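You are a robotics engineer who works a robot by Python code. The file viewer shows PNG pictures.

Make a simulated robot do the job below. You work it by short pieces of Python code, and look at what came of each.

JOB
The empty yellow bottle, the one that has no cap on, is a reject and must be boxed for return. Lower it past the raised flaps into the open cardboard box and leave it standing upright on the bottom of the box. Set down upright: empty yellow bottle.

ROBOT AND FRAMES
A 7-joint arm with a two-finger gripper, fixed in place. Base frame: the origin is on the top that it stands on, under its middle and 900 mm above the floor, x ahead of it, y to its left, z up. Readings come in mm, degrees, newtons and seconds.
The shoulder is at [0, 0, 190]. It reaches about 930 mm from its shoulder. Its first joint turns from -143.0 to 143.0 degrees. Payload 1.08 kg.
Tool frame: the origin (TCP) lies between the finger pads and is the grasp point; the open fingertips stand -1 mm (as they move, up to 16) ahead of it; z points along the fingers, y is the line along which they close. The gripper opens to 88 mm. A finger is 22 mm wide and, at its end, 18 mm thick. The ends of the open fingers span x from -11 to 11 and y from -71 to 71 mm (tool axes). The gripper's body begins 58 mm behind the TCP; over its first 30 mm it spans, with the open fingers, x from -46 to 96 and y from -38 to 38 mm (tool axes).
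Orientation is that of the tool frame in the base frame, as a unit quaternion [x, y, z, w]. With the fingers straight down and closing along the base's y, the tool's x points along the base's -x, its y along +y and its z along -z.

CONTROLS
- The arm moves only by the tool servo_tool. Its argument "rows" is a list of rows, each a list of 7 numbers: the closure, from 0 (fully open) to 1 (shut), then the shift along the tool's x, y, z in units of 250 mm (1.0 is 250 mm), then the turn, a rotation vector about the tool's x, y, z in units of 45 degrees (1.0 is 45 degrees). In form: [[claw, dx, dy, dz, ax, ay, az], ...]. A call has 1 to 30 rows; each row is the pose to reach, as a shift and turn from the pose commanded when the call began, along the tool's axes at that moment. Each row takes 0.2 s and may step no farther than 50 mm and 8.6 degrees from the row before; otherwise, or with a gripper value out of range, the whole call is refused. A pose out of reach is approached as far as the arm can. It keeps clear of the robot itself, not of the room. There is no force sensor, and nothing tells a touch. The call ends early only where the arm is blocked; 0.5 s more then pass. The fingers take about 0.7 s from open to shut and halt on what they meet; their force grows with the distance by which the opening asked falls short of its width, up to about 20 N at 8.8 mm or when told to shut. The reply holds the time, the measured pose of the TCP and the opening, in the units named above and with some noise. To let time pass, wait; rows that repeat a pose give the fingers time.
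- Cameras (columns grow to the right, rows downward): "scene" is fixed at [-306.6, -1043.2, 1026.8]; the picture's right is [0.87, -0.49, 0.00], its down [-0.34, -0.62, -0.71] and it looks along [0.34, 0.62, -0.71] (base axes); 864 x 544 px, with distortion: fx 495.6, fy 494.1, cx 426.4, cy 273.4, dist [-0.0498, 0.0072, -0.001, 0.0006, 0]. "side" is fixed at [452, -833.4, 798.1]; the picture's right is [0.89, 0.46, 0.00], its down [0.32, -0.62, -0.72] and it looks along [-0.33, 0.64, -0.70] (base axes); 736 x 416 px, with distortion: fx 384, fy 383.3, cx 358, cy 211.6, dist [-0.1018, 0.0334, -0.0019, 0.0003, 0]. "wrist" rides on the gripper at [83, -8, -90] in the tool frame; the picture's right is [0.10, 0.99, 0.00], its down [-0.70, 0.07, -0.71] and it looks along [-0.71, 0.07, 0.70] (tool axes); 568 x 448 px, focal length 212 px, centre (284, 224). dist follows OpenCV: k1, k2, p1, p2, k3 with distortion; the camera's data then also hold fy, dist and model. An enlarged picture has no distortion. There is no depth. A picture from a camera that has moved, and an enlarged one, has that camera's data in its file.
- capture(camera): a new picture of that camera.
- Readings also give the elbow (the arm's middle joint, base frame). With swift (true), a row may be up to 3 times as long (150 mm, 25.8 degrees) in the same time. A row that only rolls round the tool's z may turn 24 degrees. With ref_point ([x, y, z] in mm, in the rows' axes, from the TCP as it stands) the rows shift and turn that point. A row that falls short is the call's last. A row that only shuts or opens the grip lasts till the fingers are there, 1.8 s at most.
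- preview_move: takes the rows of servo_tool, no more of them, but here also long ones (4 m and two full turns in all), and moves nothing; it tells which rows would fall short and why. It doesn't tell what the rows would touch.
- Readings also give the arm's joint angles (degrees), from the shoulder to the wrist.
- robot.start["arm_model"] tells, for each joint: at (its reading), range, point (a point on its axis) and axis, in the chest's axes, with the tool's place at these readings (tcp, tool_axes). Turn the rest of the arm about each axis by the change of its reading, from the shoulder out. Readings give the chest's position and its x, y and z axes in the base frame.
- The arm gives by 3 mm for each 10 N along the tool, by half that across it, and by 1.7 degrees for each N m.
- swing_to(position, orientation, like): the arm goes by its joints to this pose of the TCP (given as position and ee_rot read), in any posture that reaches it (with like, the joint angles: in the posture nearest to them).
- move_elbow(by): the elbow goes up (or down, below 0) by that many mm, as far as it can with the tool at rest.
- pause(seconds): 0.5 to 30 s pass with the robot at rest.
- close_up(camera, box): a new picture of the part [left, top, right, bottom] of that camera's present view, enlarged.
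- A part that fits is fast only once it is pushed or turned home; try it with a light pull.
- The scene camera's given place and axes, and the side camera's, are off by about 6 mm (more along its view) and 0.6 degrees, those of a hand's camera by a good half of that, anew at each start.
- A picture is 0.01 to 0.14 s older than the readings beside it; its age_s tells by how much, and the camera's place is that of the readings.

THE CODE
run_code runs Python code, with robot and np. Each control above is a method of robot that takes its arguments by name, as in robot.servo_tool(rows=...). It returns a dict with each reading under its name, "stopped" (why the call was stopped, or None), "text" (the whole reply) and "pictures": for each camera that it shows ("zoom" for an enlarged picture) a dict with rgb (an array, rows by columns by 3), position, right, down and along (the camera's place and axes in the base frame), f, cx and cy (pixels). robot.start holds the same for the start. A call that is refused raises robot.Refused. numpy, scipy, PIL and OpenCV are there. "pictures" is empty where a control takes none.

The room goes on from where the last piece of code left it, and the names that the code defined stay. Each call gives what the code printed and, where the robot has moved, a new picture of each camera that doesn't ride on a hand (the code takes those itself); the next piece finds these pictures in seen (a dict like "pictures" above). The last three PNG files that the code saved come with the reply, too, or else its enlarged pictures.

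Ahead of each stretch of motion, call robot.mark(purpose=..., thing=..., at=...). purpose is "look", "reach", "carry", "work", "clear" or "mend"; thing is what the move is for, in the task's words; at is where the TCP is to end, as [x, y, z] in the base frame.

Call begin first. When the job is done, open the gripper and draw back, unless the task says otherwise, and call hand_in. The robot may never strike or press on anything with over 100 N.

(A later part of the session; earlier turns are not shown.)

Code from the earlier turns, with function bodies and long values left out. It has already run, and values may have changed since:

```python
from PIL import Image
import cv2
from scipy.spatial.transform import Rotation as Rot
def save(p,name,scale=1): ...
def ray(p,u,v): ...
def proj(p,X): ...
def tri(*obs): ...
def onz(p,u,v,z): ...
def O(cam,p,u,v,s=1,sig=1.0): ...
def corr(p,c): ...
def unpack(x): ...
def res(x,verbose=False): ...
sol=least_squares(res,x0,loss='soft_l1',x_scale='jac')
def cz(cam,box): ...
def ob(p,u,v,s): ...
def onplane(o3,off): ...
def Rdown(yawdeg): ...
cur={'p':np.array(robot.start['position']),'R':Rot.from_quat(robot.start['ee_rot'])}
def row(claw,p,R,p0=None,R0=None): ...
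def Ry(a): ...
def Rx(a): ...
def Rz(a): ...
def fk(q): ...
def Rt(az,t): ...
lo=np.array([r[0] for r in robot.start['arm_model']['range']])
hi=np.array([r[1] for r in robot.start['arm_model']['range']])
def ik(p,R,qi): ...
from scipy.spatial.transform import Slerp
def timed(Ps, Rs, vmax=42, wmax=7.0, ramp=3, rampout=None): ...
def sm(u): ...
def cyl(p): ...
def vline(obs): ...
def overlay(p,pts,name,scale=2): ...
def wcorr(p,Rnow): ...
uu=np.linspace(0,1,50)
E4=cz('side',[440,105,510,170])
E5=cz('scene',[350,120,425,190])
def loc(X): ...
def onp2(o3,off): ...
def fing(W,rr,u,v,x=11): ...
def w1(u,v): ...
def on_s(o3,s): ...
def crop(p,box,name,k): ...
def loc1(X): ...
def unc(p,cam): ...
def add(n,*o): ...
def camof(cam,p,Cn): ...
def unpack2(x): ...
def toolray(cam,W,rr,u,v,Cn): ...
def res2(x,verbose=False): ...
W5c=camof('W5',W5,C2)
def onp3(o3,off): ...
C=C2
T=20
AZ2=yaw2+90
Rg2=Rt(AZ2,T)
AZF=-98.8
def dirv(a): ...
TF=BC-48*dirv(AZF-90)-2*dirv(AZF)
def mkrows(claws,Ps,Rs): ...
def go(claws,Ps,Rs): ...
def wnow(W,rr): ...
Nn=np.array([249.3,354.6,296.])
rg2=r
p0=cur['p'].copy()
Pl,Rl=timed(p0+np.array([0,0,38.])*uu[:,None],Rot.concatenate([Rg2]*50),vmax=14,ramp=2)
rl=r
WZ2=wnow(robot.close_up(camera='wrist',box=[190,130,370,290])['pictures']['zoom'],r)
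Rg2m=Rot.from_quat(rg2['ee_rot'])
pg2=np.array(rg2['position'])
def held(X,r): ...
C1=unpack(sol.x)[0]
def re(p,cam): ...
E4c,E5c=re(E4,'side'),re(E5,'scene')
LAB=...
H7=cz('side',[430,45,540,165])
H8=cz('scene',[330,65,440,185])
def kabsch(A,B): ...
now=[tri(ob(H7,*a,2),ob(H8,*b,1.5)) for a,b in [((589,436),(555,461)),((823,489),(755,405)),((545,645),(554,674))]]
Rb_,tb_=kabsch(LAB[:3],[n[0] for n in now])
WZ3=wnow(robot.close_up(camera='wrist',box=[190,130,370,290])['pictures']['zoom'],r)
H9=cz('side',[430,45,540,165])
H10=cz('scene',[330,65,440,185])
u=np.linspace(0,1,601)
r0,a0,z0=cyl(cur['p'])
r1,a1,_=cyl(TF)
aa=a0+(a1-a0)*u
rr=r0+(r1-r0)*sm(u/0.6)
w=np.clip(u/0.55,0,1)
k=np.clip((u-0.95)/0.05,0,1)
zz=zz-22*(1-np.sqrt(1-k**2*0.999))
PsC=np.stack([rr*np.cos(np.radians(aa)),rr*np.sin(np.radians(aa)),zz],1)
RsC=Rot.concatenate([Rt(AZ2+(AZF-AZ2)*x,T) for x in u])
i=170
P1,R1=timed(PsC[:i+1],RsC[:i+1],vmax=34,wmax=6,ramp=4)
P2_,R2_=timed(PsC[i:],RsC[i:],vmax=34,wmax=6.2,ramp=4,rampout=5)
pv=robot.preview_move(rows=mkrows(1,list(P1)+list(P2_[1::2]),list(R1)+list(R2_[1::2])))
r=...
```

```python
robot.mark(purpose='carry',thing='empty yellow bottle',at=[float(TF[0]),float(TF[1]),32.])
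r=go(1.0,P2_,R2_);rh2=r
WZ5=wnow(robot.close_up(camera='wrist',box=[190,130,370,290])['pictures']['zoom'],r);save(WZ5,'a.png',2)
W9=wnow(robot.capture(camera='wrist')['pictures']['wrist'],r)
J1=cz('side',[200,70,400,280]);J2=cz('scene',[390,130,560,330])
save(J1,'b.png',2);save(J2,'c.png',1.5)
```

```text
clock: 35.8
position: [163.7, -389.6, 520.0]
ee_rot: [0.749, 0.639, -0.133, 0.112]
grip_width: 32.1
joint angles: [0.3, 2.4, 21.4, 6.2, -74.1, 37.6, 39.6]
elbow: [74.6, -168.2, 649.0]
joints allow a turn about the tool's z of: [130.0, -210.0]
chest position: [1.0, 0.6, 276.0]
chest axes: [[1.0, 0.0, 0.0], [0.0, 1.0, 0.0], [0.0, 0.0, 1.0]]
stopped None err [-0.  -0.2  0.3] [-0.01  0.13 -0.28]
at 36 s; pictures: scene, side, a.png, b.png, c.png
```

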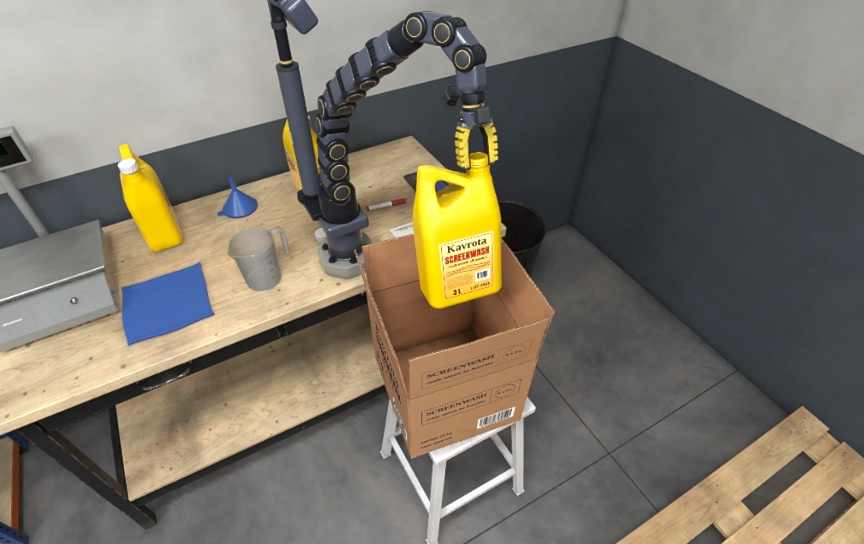

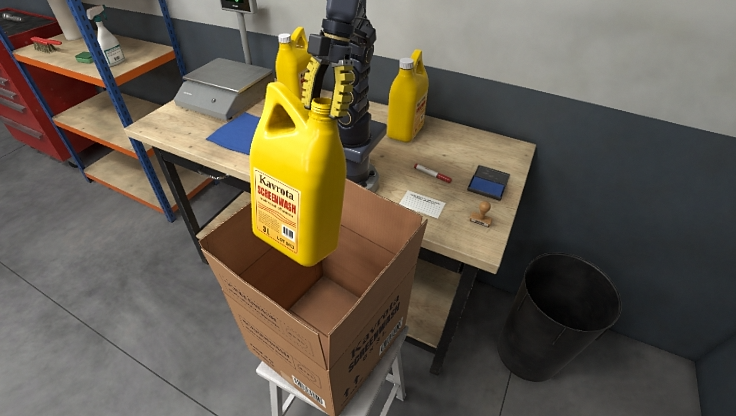

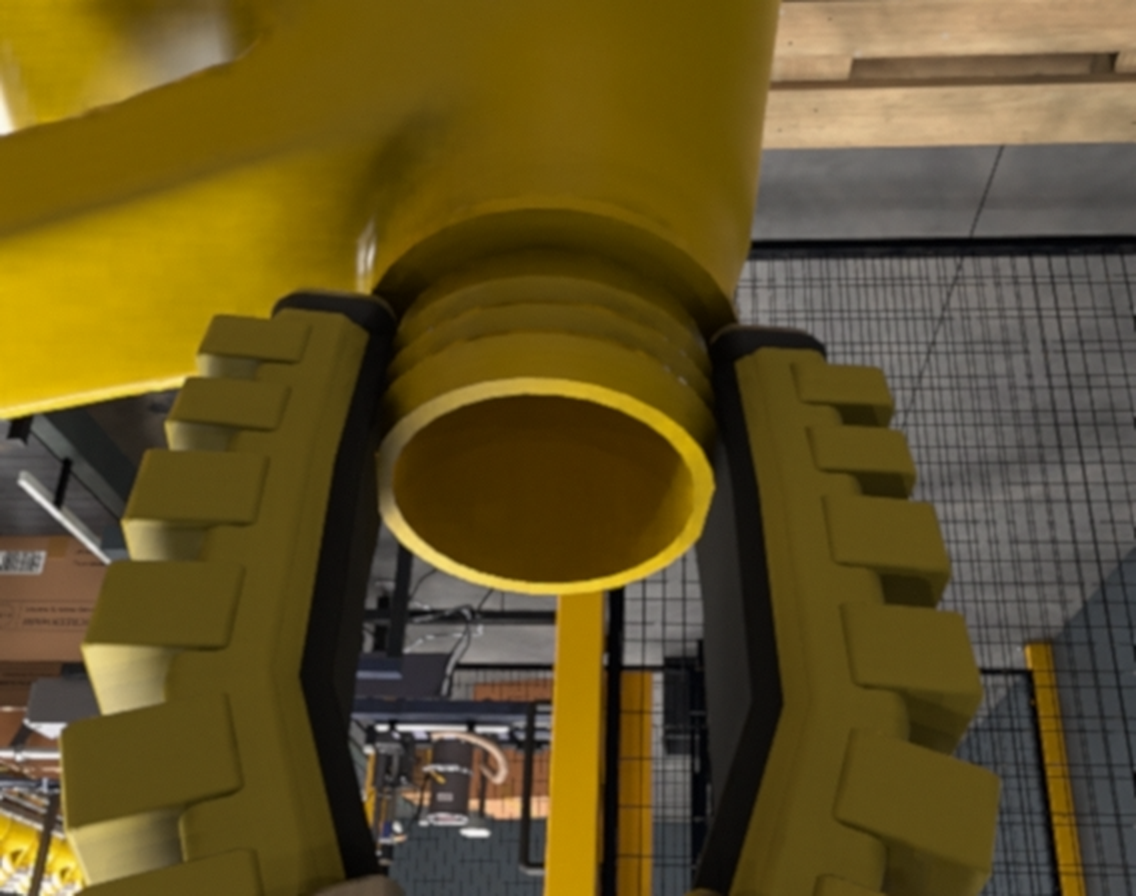

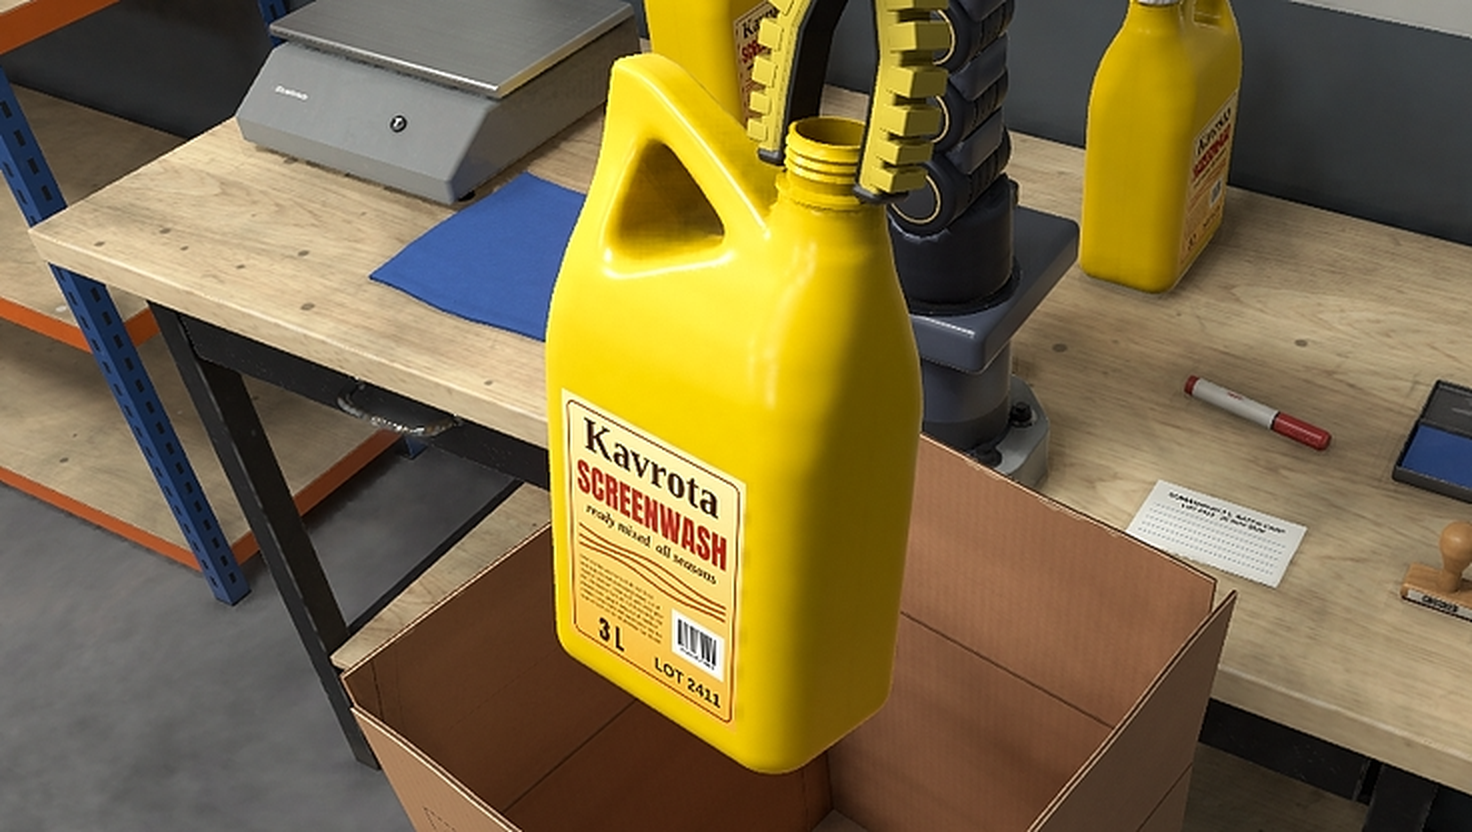

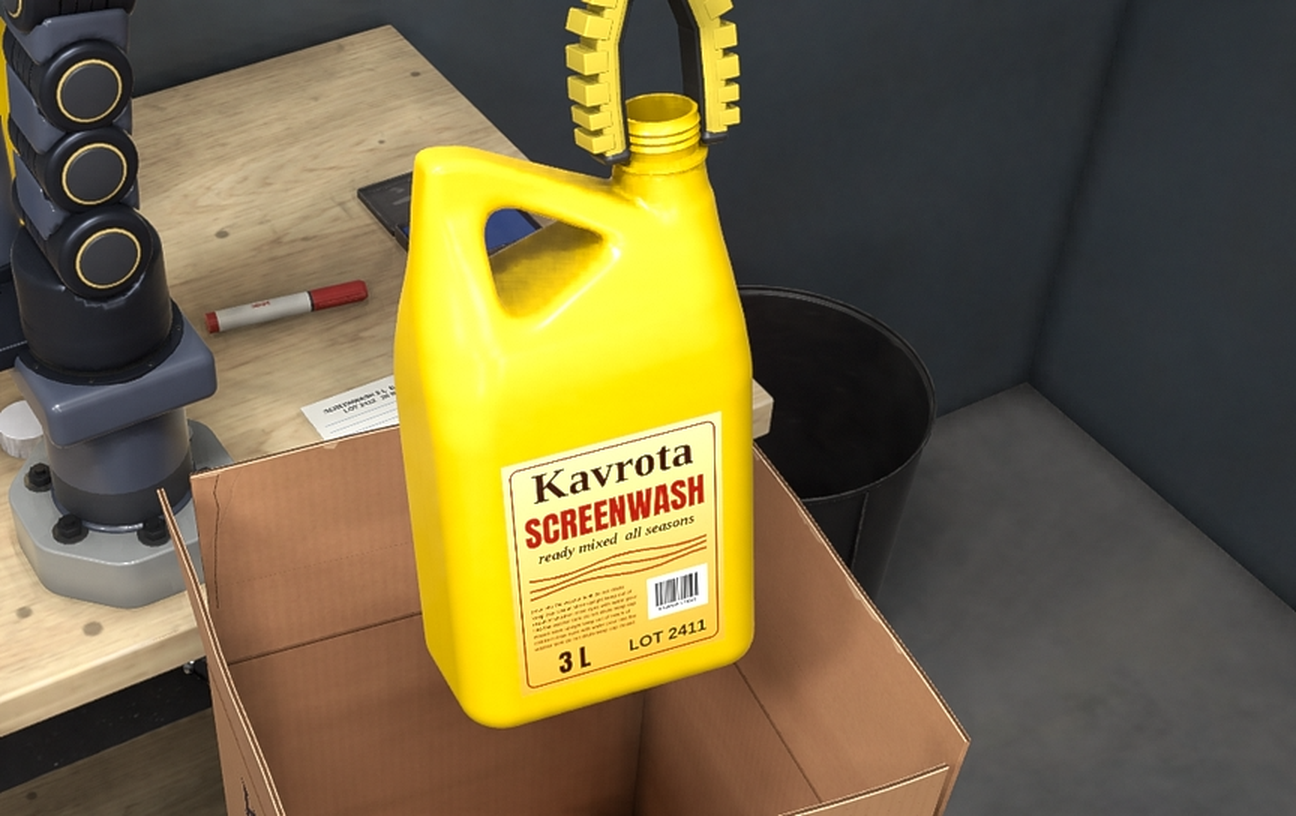

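```python
c4=[tri(ob(J1,*a,2),ob(J2,*b,1.5)) for a,b in [((562,389),(501,468)),((746,484),(721,411)),((570,638),(523,697)),((737,734),(723,644))]]
print(c4)
TLn,TRn,BLn,BRn=[c[0] for c in c4]
up=(TLn+TRn-BLn-BRn);up/=np.linalg.norm(up);al=(TLn+BLn-TRn-BRn);al-=up*(al@up);al/=np.linalg.norm(al)
print('up',up.round(3),'tilt',np.degrees(np.arccos(up[2])).round(1),'handle az',np.degrees(np.arctan2(al[1],al[0])).round(1))
Mo,e=tri(ob(J1,833,134,2),ob(J2,662,109,1.5));print('mouth',Mo,e,'TCP',rh2['position'])
Bm=np.stack([al,np.cross(up,al),up],1)
print('label in bottle frame',[(Bm.T@(c[0]-Mo)+[0,0,296]).round(1).tolist() for c in c4])
Rh=Rot.from_quat(rh2['ee_rot']);ph=np.array(rh2['position'])
Rtb=Rh.inv()*Rot.from_matrix(Bm)          # bottle frame in tool
mouth_t=Rh.inv().apply(Mo-ph)
Rfin=Rot.from_matrix(Rz(AZF-90))*Rtb.inv()
print('final tool axes',Rfin.as_matrix().round(3),'lean',np.degrees(np.arccos(-Rfin.as_matrix()[2,2])).round(1))
base_t=mouth_t+Rtb.apply([50,0,-296])
FLOOR=-262
Pfin=np.array([116,-384,FLOOR])-Rfin.apply(base_t);print('Pfin',Pfin.round(1),'mouth_t',mouth_t.round(1))
def ik_step(q,p,R):
    q=q.copy()
    for it in range(30):
        a,b,_=fk(q);e=np.concatenate([p-a,300*(R*Rot.from_matrix(b).inv()).as_rotvec()])
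        if np.linalg.norm(e)<.05: break
        Jm=np.zeros((6,7))
        for j in range(7):
            d=np.zeros(7);d[j]=1e-3;a2,b2,_=fk(q+d);Jm[:,j]=np.concatenate([a2-a,300*Rot.from_matrix(b2@b.T).as_rotvec()])/1e-3
        q=np.clip(q+np.linalg.pinv(Jm)@e,lo,hi)
    return q
rim=[np.array(v) for v in [(-33,-188,205),(-11,-183,203),(301,-237,203),(315,-243,207),(263,-580,207),(244,-585,203),(-67,-536,203),(-88,-523,204)]]
rimpts=np.concatenate([np.linspace(rim[i],rim[(i+1)%8],40) for i in range(8)])
def clearance(q):
    Jp=fk(q)[2][3:];S=np.concatenate([np.linspace(Jp[i],Jp[i+1],8) for i in range(len(Jp)-1)])
    return np.linalg.norm(S[:,None]-rimpts[None],axis=2).min()
q=np.array(rh2['joint angles']);sl=Slerp([0,1],Rot.concatenate([cur['R'],Rfin]))
for t in np.linspace(0.05,1,20):
    q=ik_step(q,cur['p']+(Pfin-cur['p'])*t,sl(float(sm(t/0.45))));print(round(t,2),q.round(0),round(clearance(q)))
print(fk(q)[2].round(0).tolist())
```

```text
[(array([  46.7, -451.5,  396. ]), [0.2, 0.2]), (array([ 157.3, -470.2,  398.9]), [0.1, 0.1]), (array([  45.4, -481.6,  263.1]), [1.6, 1.6]), (array([ 154.3, -498.1,  264. ]), [1.1, 1.1])]
up [0.016 0.212 0.977] tilt 12.3 handle az 170.9
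mouth [ 162.1 -395.   521.9] [0.2, 0.2] TCP [163.7, -389.6, 520.0]
label in bottle frame [[107.3, 46.1, 159.2], [-4.9, 47.3, 159.8], [106.3, 47.3, 22.9], [-3.9, 46.1, 22.0]]
final tool axes [[ 0.144  0.989 -0.04 ]
 [ 0.98  -0.148 -0.132]
 [-0.136 -0.02  -0.991]] lean 7.9
Pfin [ 167.  -386.    33.3] mouth_t [-5.9 -0.7  0.1]
0.05 [  2.   1.  23.   9. -76.  36.  47.] 303
0.1 [  3.  -0.  25.  11. -77.  36.  51.] 293
0.15 [  5.  -1.  27.  12. -78.  35.  53.] 271
0.2 [  7.  -1.  29.  13. -79.  34.  55.] 250
0.25 [  8.  -1.  31.  14. -79.  34.  56.] 229
0.3 [ 10.  -1.  33.  14. -80.  33.  57.] 209
0.35 [ 11.  -1.  35.  15. -81.  33.  57.] 190
0.4 [ 14.  -0.  36.  16. -82.  32.  58.] 173
0.45 [ 19.   1.  36.  17. -79.  30.  59.] 158
0.5 [ 24.   3.  36.  19. -78.  28.  61.] 144
0.55 [ 28.   4.  36.  20. -78.  26.  62.] 134
0.6 [ 31.   5.  36.  21. -78.  25.  64.] 127
0.65 [ 33.   6.  36.  22. -79.  23.  66.] 125
0.7 [ 35.   7.  36.  23. -80.  22.  67.] 125
0.75 [ 36.   9.  36.  23. -82.  20.  69.] 124
0.8 [ 37.  10.  36.  23. -83.  19.  70.] 124
0.85 [ 37.  12.  36.  23. -84.  17.  72.] 123
0.9 [ 37.  13.  36.  23. -85.  16.  73.] 122
0.95 [ 36.  15.  36.  23. -85.  15.  74.] 122
1.0 [ 35.  16.  36.  23. -84.  13.  74.] 121
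[[0.0, 0.0, 276.0], [13.0, -9.0, 330.0], [38.0, -26.0, 377.0], [72.0, -50.0, 414.0], [82.0, -97.0, 443.0], [63.0, -148.0, 455.0], [56.0, -203.0, 450.0], [64.0, -254.0, 428.0], [85.0, -293.0, 393.0], [115.0, -314.0, 351.0], [144.0, -334.0, 310.0], [165.0, -350.0, 260.0], [174.0, -363.0, 207.0], [172.0, -371.0, 147.0], [167.0, -386.0, 33.0]]
at 36 s; pictures: none, as the robot has not moved
```

```python
Pst=Pfin+[0,0,18]
t=np.linspace(0,1,200)
Ps=cur['p']+(Pst-cur['p'])*t[:,None];Rs=sl(sm(t/0.5))
Pe,Re=timed(Ps,Rs,vmax=32,wmax=4,ramp=3,rampout=5)
pv=robot.preview_move(rows=mkrows(1,list(Pe)+[Pfin-[0,0,5]],list(Re)+[Rfin]));print(len(Pe),pv['text'])
if pv['text'].startswith('every'):
    robot.mark(purpose='carry',thing='empty yellow bottle',at=[float(v) for v in Pfin])
    r=go(1.0,Pe,Re);rs=r
    WZ6=wnow(robot.close_up(camera='wrist',box=[190,130,370,290])['pictures']['zoom'],r)
    W10=wnow(robot.capture(camera='wrist')['pictures']['wrist'],r);save(W10,'a.png',2)
    J3=cz('side',[260,200,400,340]);J4=cz('scene',[400,240,530,370])
    save(J3,'b.png',2);save(J4,'c.png',1.5)
```

```text
18 every row is in reach
clock: 39.7
position: [165.8, -387.6, 53.7]
ee_rot: [0.756, 0.65, -0.061, 0.037]
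grip_width: 32.1
joint angles: [44.1, 16.2, 26.8, 24.7, -76.3, 11.8, 77.4]
elbow: [91.4, -302.5, 414.6]
joints allow a turn about the tool's z of: [90.0, -250.0]
chest position: [1.0, 0.6, 276.0]
chest axes: [[1.0, 0.0, 0.0], [0.0, 1.0, 0.0], [0.0, 0.0, 1.0]]
stopped None err [-1.2 -1.6  2.4] [-0.23  0.23 -0.17]
at 40 s; pictures: scene, side, a.png, b.png, c.png
```

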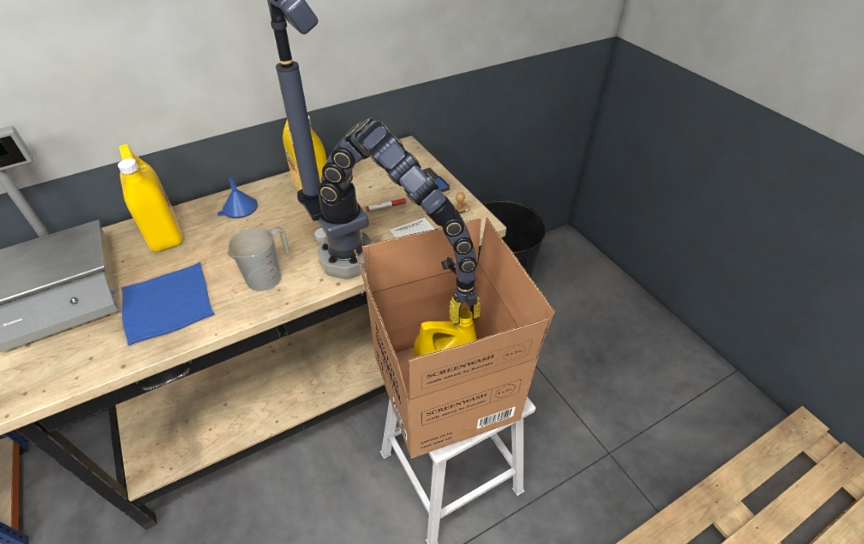

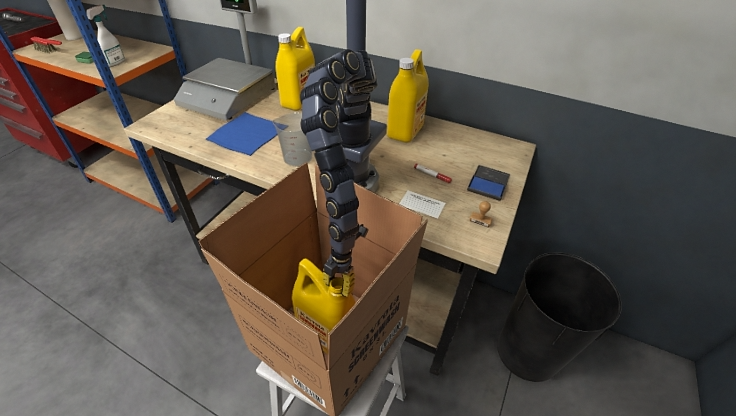

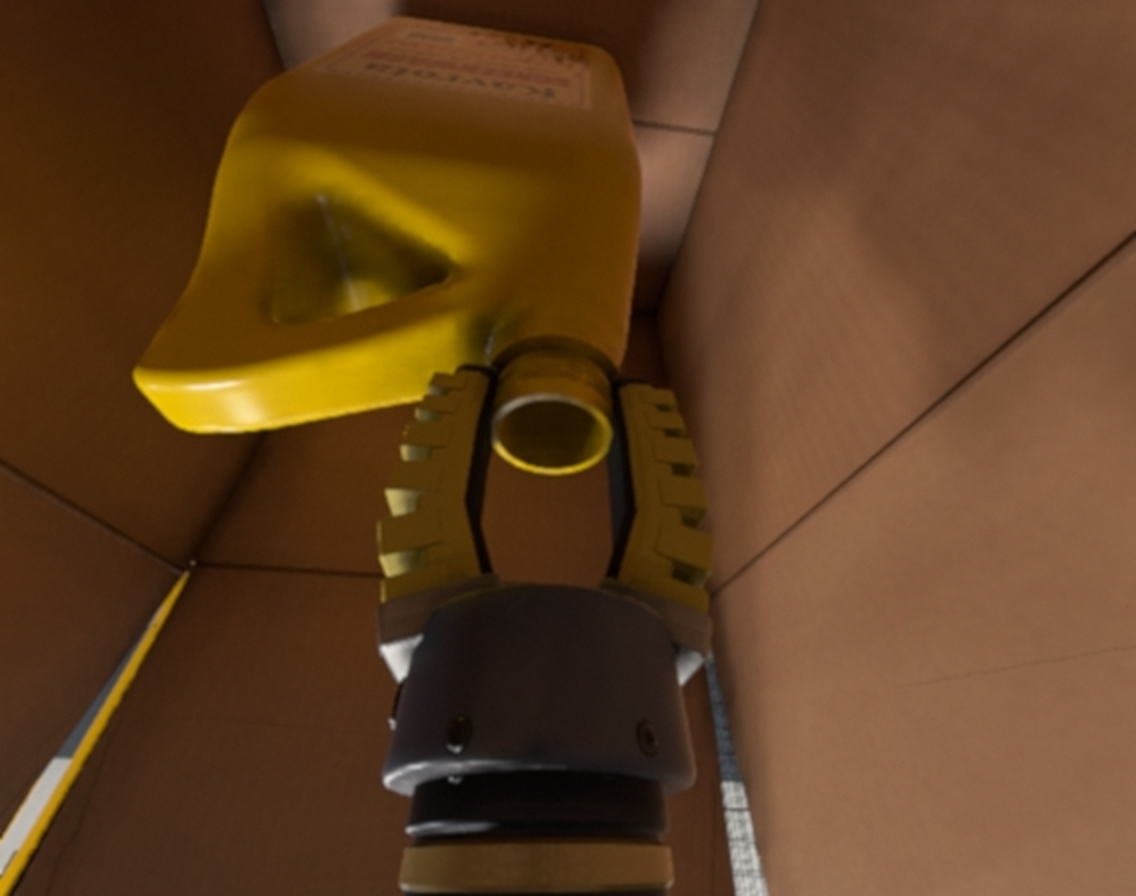

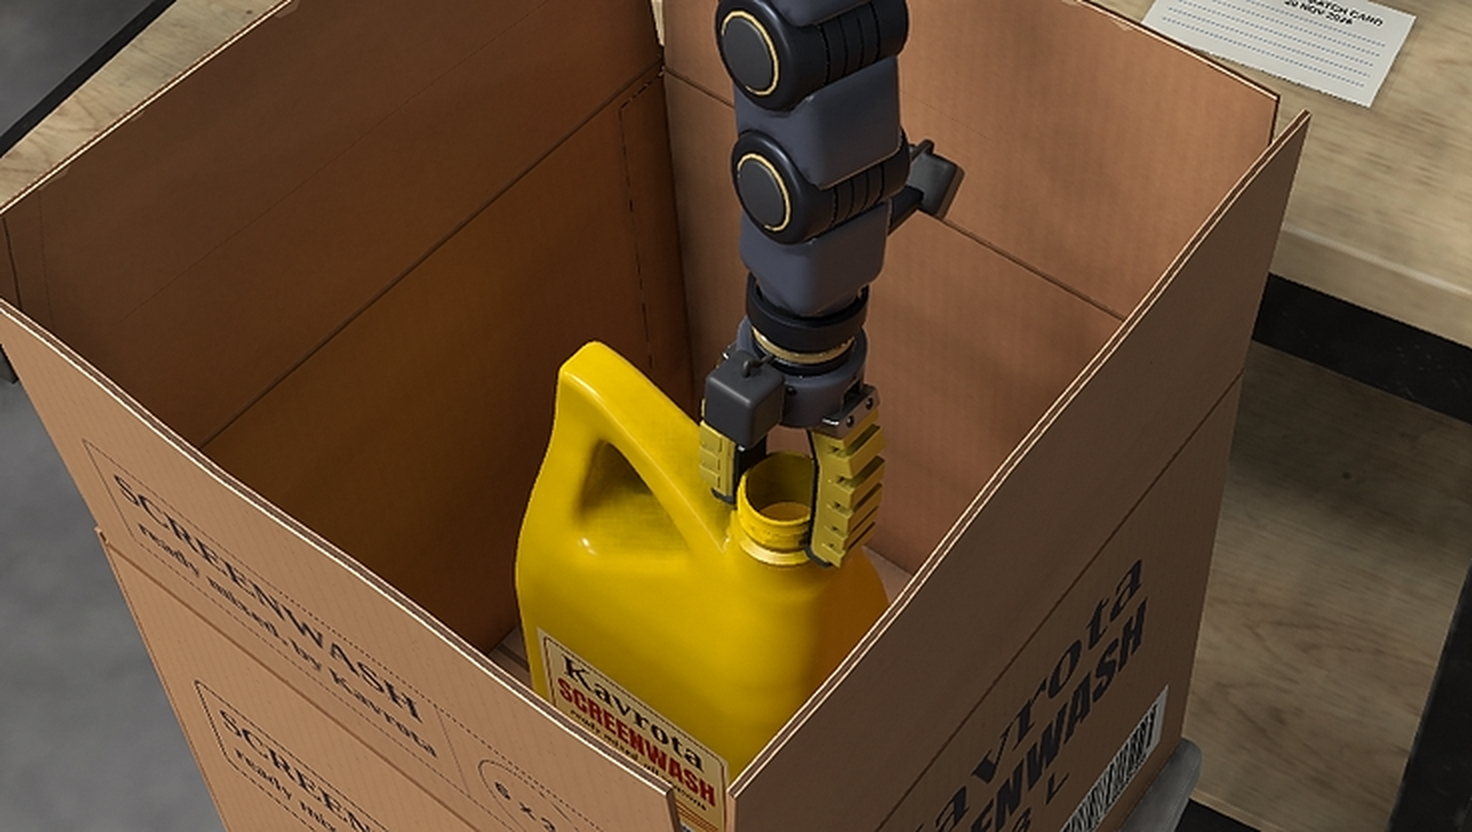

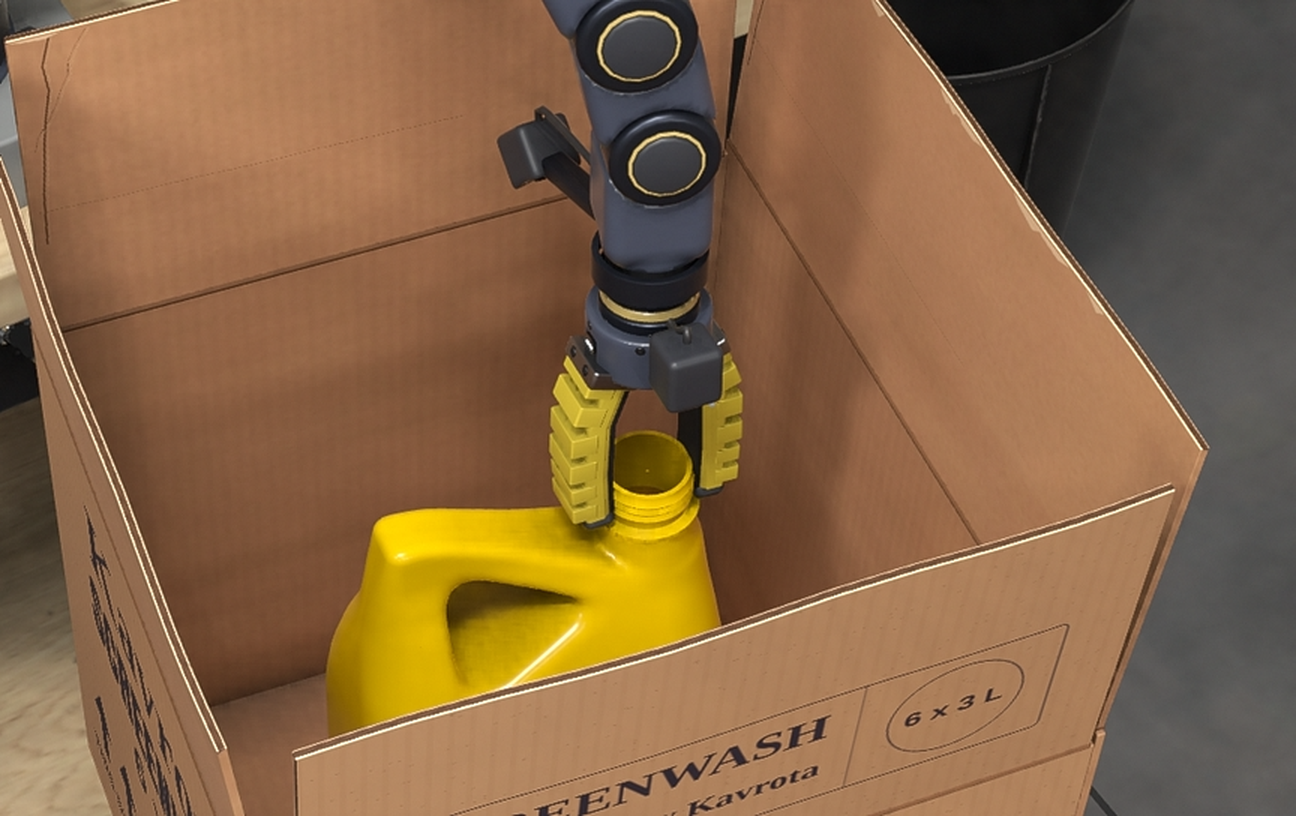

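```python
Rs_=Rot.from_quat(rs['ee_rot']);ps_=np.array(rs['position'])
def carried(X,rr): return np.array(rr['position'])+(Rot.from_quat(rr['ee_rot'])*Rh.inv()).apply(np.array(X)-ph)
print('label predicted',[(proj(J3,carried(X,rs))[0]*2+.5).round(0) for X in (TLn,TRn)],'seen (537,627),(728,757)')
print('mouth',tri(ob(J3,783,487,2),ob(J4,653,464,1.5)),carried(Mo,rs).round(1))
print('base centre',(ps_+Rs_.apply(base_t)).round(1),'up',(Rs_*Rtb).as_matrix()[:,2].round(3))
# floor: near right bottom corner from the two wrist views
print('corner',tri(ob(W5c,673,47,2),ob(W10,657,314,2)))
# floor / right wall edge in this wrist view, intersected with the wall plane
A=np.array([301.1,-244.1,0]);B=np.array([249.6,-575.8,0]);nw=np.cross(B-A,[0,0,1]);nw/=np.linalg.norm(nw)
for uv in [(759,2),(738,65),(716,133),(690,222),(657,314)]:
    o,d=ray(*ob(W10,*uv,2));print((o+d*((A-o)@nw)/(d@nw)).round(1),end=' ')
print()
A=np.array([-12.9,-195.6,0]);B=np.array([-64.7,-525.4,0]);nw=np.cross(B-A,[0,0,1]);nw/=np.linalg.norm(nw)
for uv in [(264,2),(283,65)]:
    o,d=ray(*ob(W10,*uv,2));print((o+d*((A-o)@nw)/(d@nw)).round(1),end=' ')
A=np.array([249.6,-575.8,0]);B=np.array([-64.7,-525.4,0]);nw=np.cross(B-A,[0,0,1]);nw/=np.linalg.norm(nw)
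o,d=ray(*ob(W10,645,314,2));print('near wall',(o+d*((A-o)@nw)/(d@nw)).round(1))
print('rim check',tri(ob(W5c,413,139,2),ob(W10,191,566,2)))
WB=wnow(robot.close_up(camera='wrist',box=[110,0,400,180])['pictures']['zoom'],rs)
Image.fromarray(WB['rgb']).resize((1136,896),Image.BICUBIC).point(lambda v:min(255,v*1.7)).save('a.png');save(WZ6,'b.png',2)
```

```text
label predicted [array([534., 620.]), array([724., 756.])] seen (537,627),(728,757)
mouth (array([ 167. , -391.5,   56.5]), [0.4, 0.4]) [ 164.2 -393.3   54.4]
base centre [ 113.6 -386.6 -241.4] up [0.004 0.004 1.   ]
corner (array([ 248.8, -573.6, -262.5]), [0.8, 0.8])
[ 286.2 -340.  -261.6] [ 281.4 -370.7 -263.5] [ 275.2 -410.6 -264.3] [ 265.3 -474.4 -257.1] [ 249.2 -578.5 -269.3] 
[ -33.  -323.8 -256.5] [ -37.8 -354.  -254.3] near wall [ 235.1 -573.5 -262.9]
rim check (array([ -65.3, -525. ,   43.7]), [0.6, 0.6])
at 40 s; pictures: a.png, b.png
```

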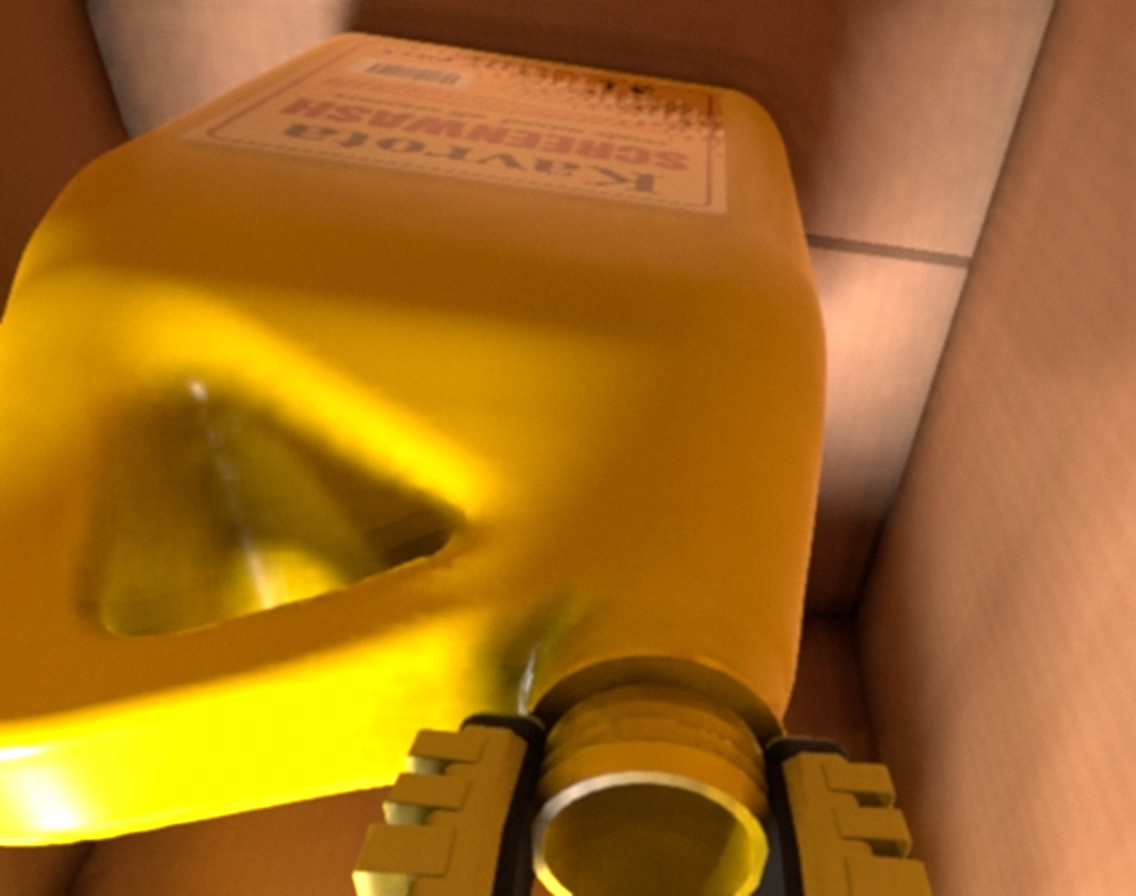

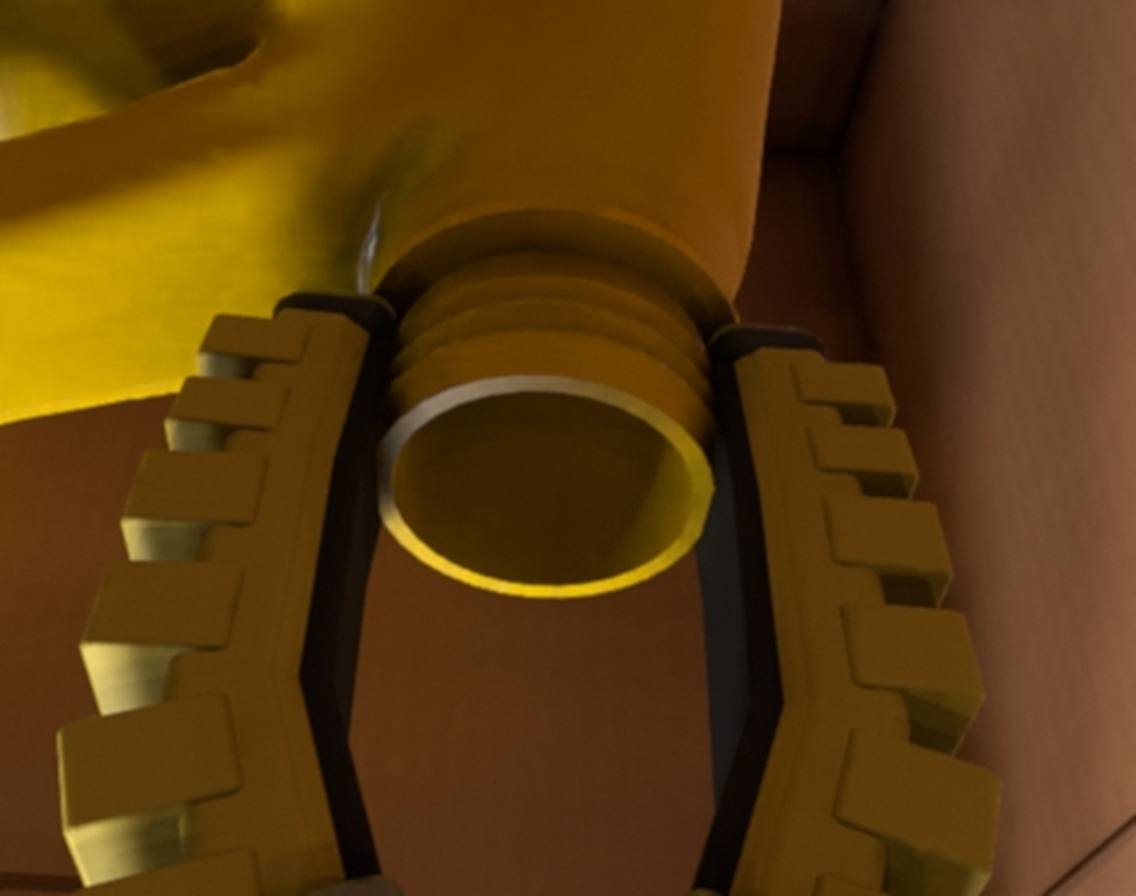

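```python
Rset=cur['R']*Rot.from_euler('y',1.0,degrees=True)
print('lean',np.degrees(np.arccos(-cur['R'].as_matrix()[2,2])),np.degrees(np.arccos(-Rset.as_matrix()[2,2])))
Pset=cur['p']+[0,0,-22.5]
Pf,Rf=timed(cur['p']+(Pset-cur['p'])*uu[:,None],Slerp([0,1],Rot.concatenate([cur['R'],Rset]))(sm(uu/0.6)),vmax=7,ramp=1.5,rampout=3)
robot.mark(purpose='carry',thing='empty yellow bottle',at=[float(v) for v in Pset])
r=go(1.0,Pf,Rf);rt=r
WZ7=wnow(robot.close_up(camera='wrist',box=[190,130,370,290])['pictures']['zoom'],r);save(WZ7,'b.png',2)
WB2=wnow(robot.close_up(camera='wrist',box=[110,0,400,180])['pictures']['zoom'],r)
Image.fromarray(WB2['rgb']).resize((1136,896),Image.BICUBIC).point(lambda v:min(255,v*1.7)).save('a.png')
J5=cz('side',[260,200,400,340]);J6=cz('scene',[400,240,530,370]);save(J5,'c.png',2)
```

```text
lean 7.903364728323105 6.91560831843202
clock: 41.0
position: [168.3, -386.8, 30.9]
ee_rot: [0.756, 0.651, -0.054, 0.03]
grip_width: 32.1
joint angles: [42.0, 17.7, 27.5, 23.7, -73.3, 11.0, 74.1]
elbow: [99.8, -306.1, 400.8]
joints allow a turn about the tool's z of: [100.0, -240.0]
chest position: [1.0, 0.6, 276.0]
chest axes: [[1.0, 0.0, 0.0], [0.0, 1.0, 0.0], [0.0, 0.0, 1.0]]
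stopped None err [ 1.3 -0.8  2.1] [-0.08  0.3  -0.08]
at 41 s; pictures: scene, side, b.png, a.png, c.png
```

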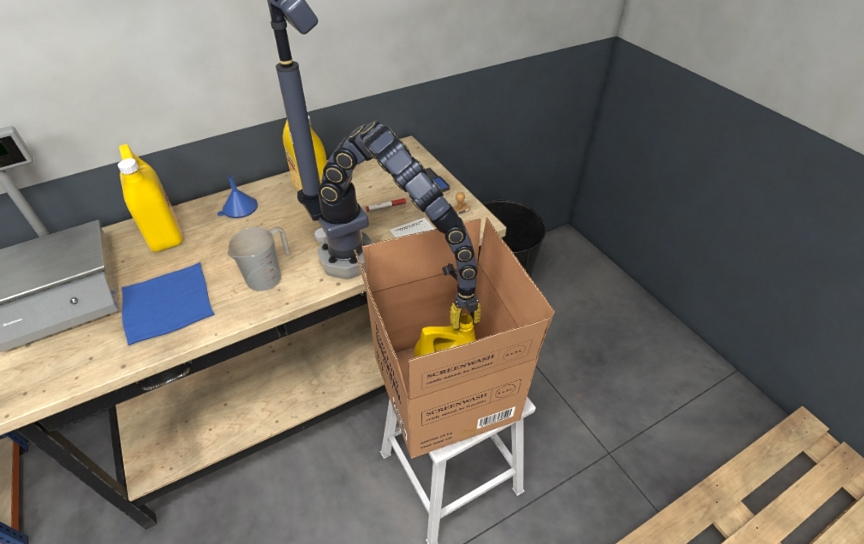

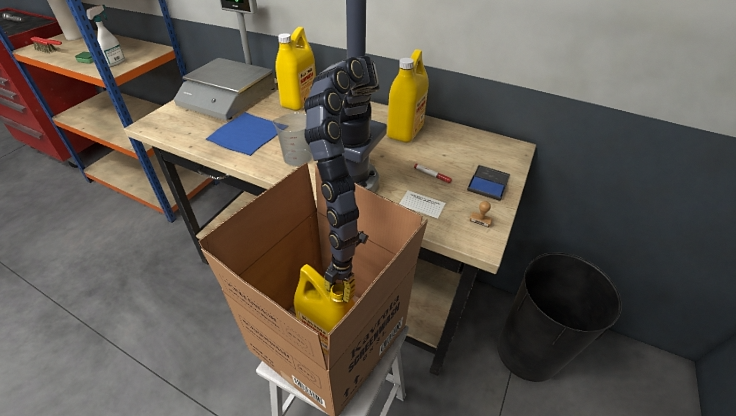

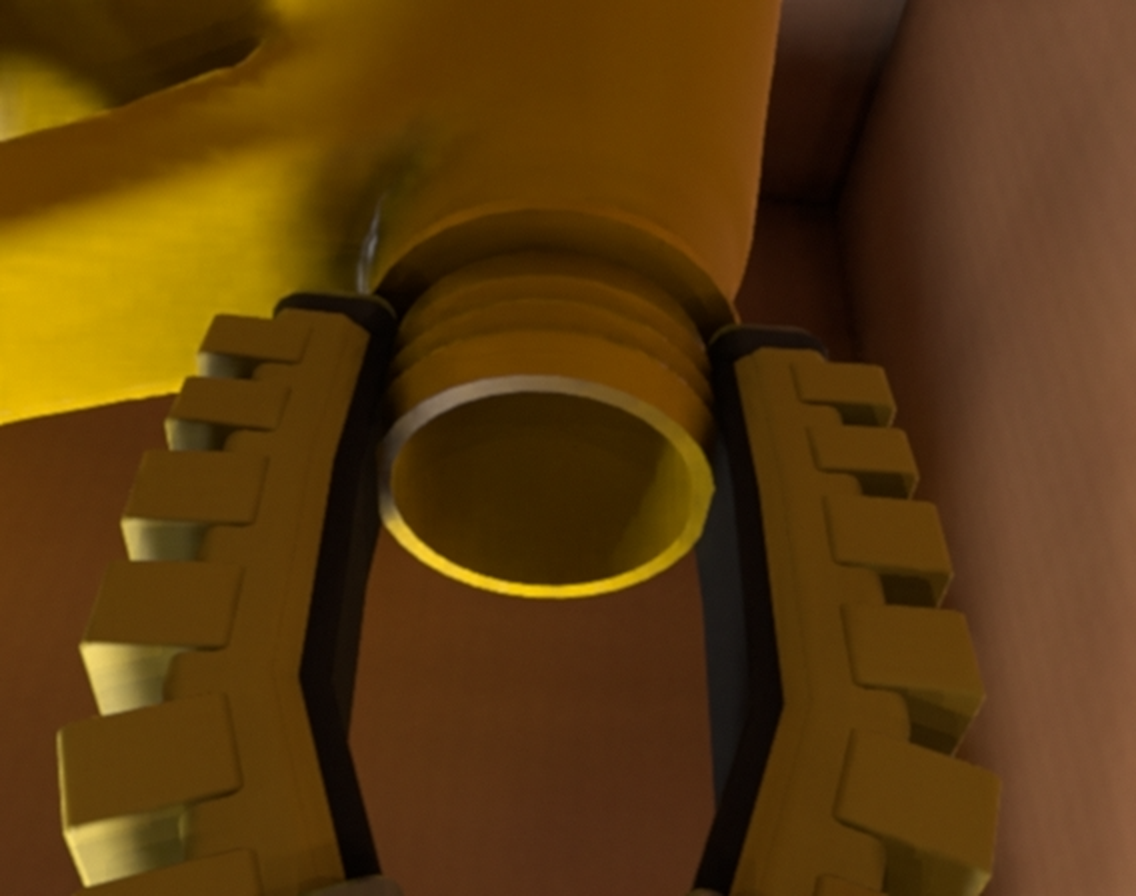

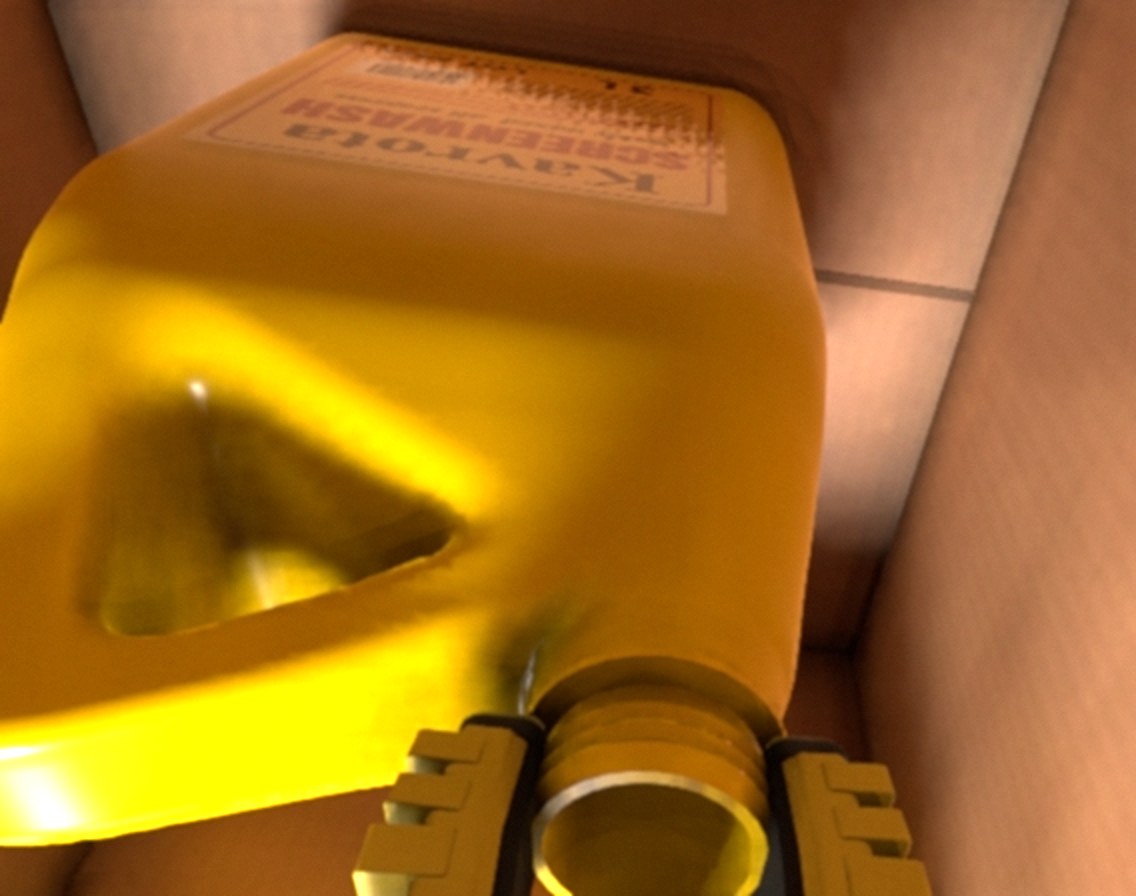

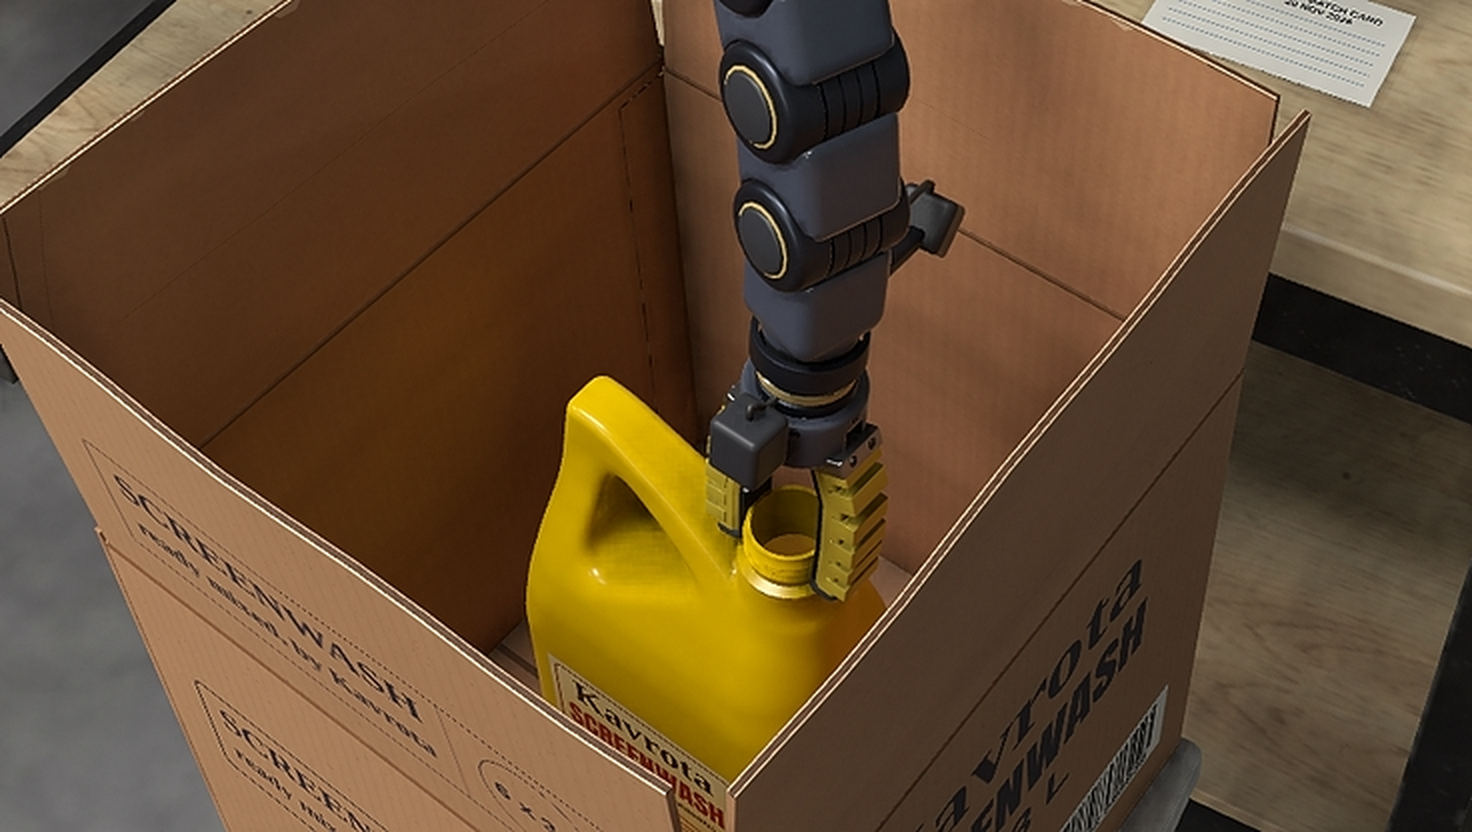

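```python
p0=cur['p'].copy()
robot.mark(purpose='carry',thing='empty yellow bottle',at=[float(v) for v in p0-[0,0,3]])
r=go(1.0,[p0-[0,0,1.6],p0-[0,0,3.2]],Rot.concatenate([Rset]*2));rt2=r
WZ8=wnow(robot.close_up(camera='wrist',box=[190,130,370,290])['pictures']['zoom'],r);save(WZ8,'b.png',2)
WB3=wnow(robot.close_up(camera='wrist',box=[110,0,400,180])['pictures']['zoom'],r)
Image.fromarray(WB3['rgb']).resize((1136,896),Image.BICUBIC).point(lambda v:min(255,v*1.7)).save('a.png')
J7=cz('side',[260,200,400,340]);J8=cz('scene',[400,240,530,370])
def shift(a,b,box):
    g=lambda p:cv2.cvtColor(p['rgb'],cv2.COLOR_RGB2GRAY).astype(np.float32)[box[1]:box[3],box[0]:box[2]]
    Wm=np.eye(2,3,dtype=np.float32);cv2.findTransformECC(g(a),g(b),Wm,cv2.MOTION_TRANSLATION);return Wm[:,2].round(2)
print('px/mm down',(proj(J8,[60,-375,30])-proj(J8,[60,-375,31])).round(2))
print('handle shift scene',shift(J6,J8,(235,345,340,440)),'hand shift',shift(J6,J8,(385,170,500,300)))
print('wrist: handle',shift(WB2,WB3,(0,250,250,445)),'label',shift(WB2,WB3,(90,10,400,110)))
```

```text
clock: 41.8
position: [167.7, -388.9, 29.6]
ee_rot: [0.756, 0.652, -0.053, 0.031]
grip_width: 32.1
joint angles: [42.1, 17.7, 27.5, 23.7, -73.2, 11.0, 73.9]
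elbow: [101.1, -306.2, 400.3]
joints allow a turn about the tool's z of: [100.0, -240.0]
chest position: [1.0, 0.6, 276.0]
chest axes: [[1.0, 0.0, 0.0], [0.0, 1.0, -0.0001], [0.0, 0.0001, 1.0]]
stopped None err [ 0.7 -2.9  4. ] [-0.08  0.14  0.02]
px/mm down [[0.   1.01]]
handle shift scene [-0.9  1. ] hand shift [-1.45  0.78]
wrist: handle [-0.13  0.11] label [ 0.15 -1.07]
at 42 s; pictures: scene, side, b.png, a.png
```

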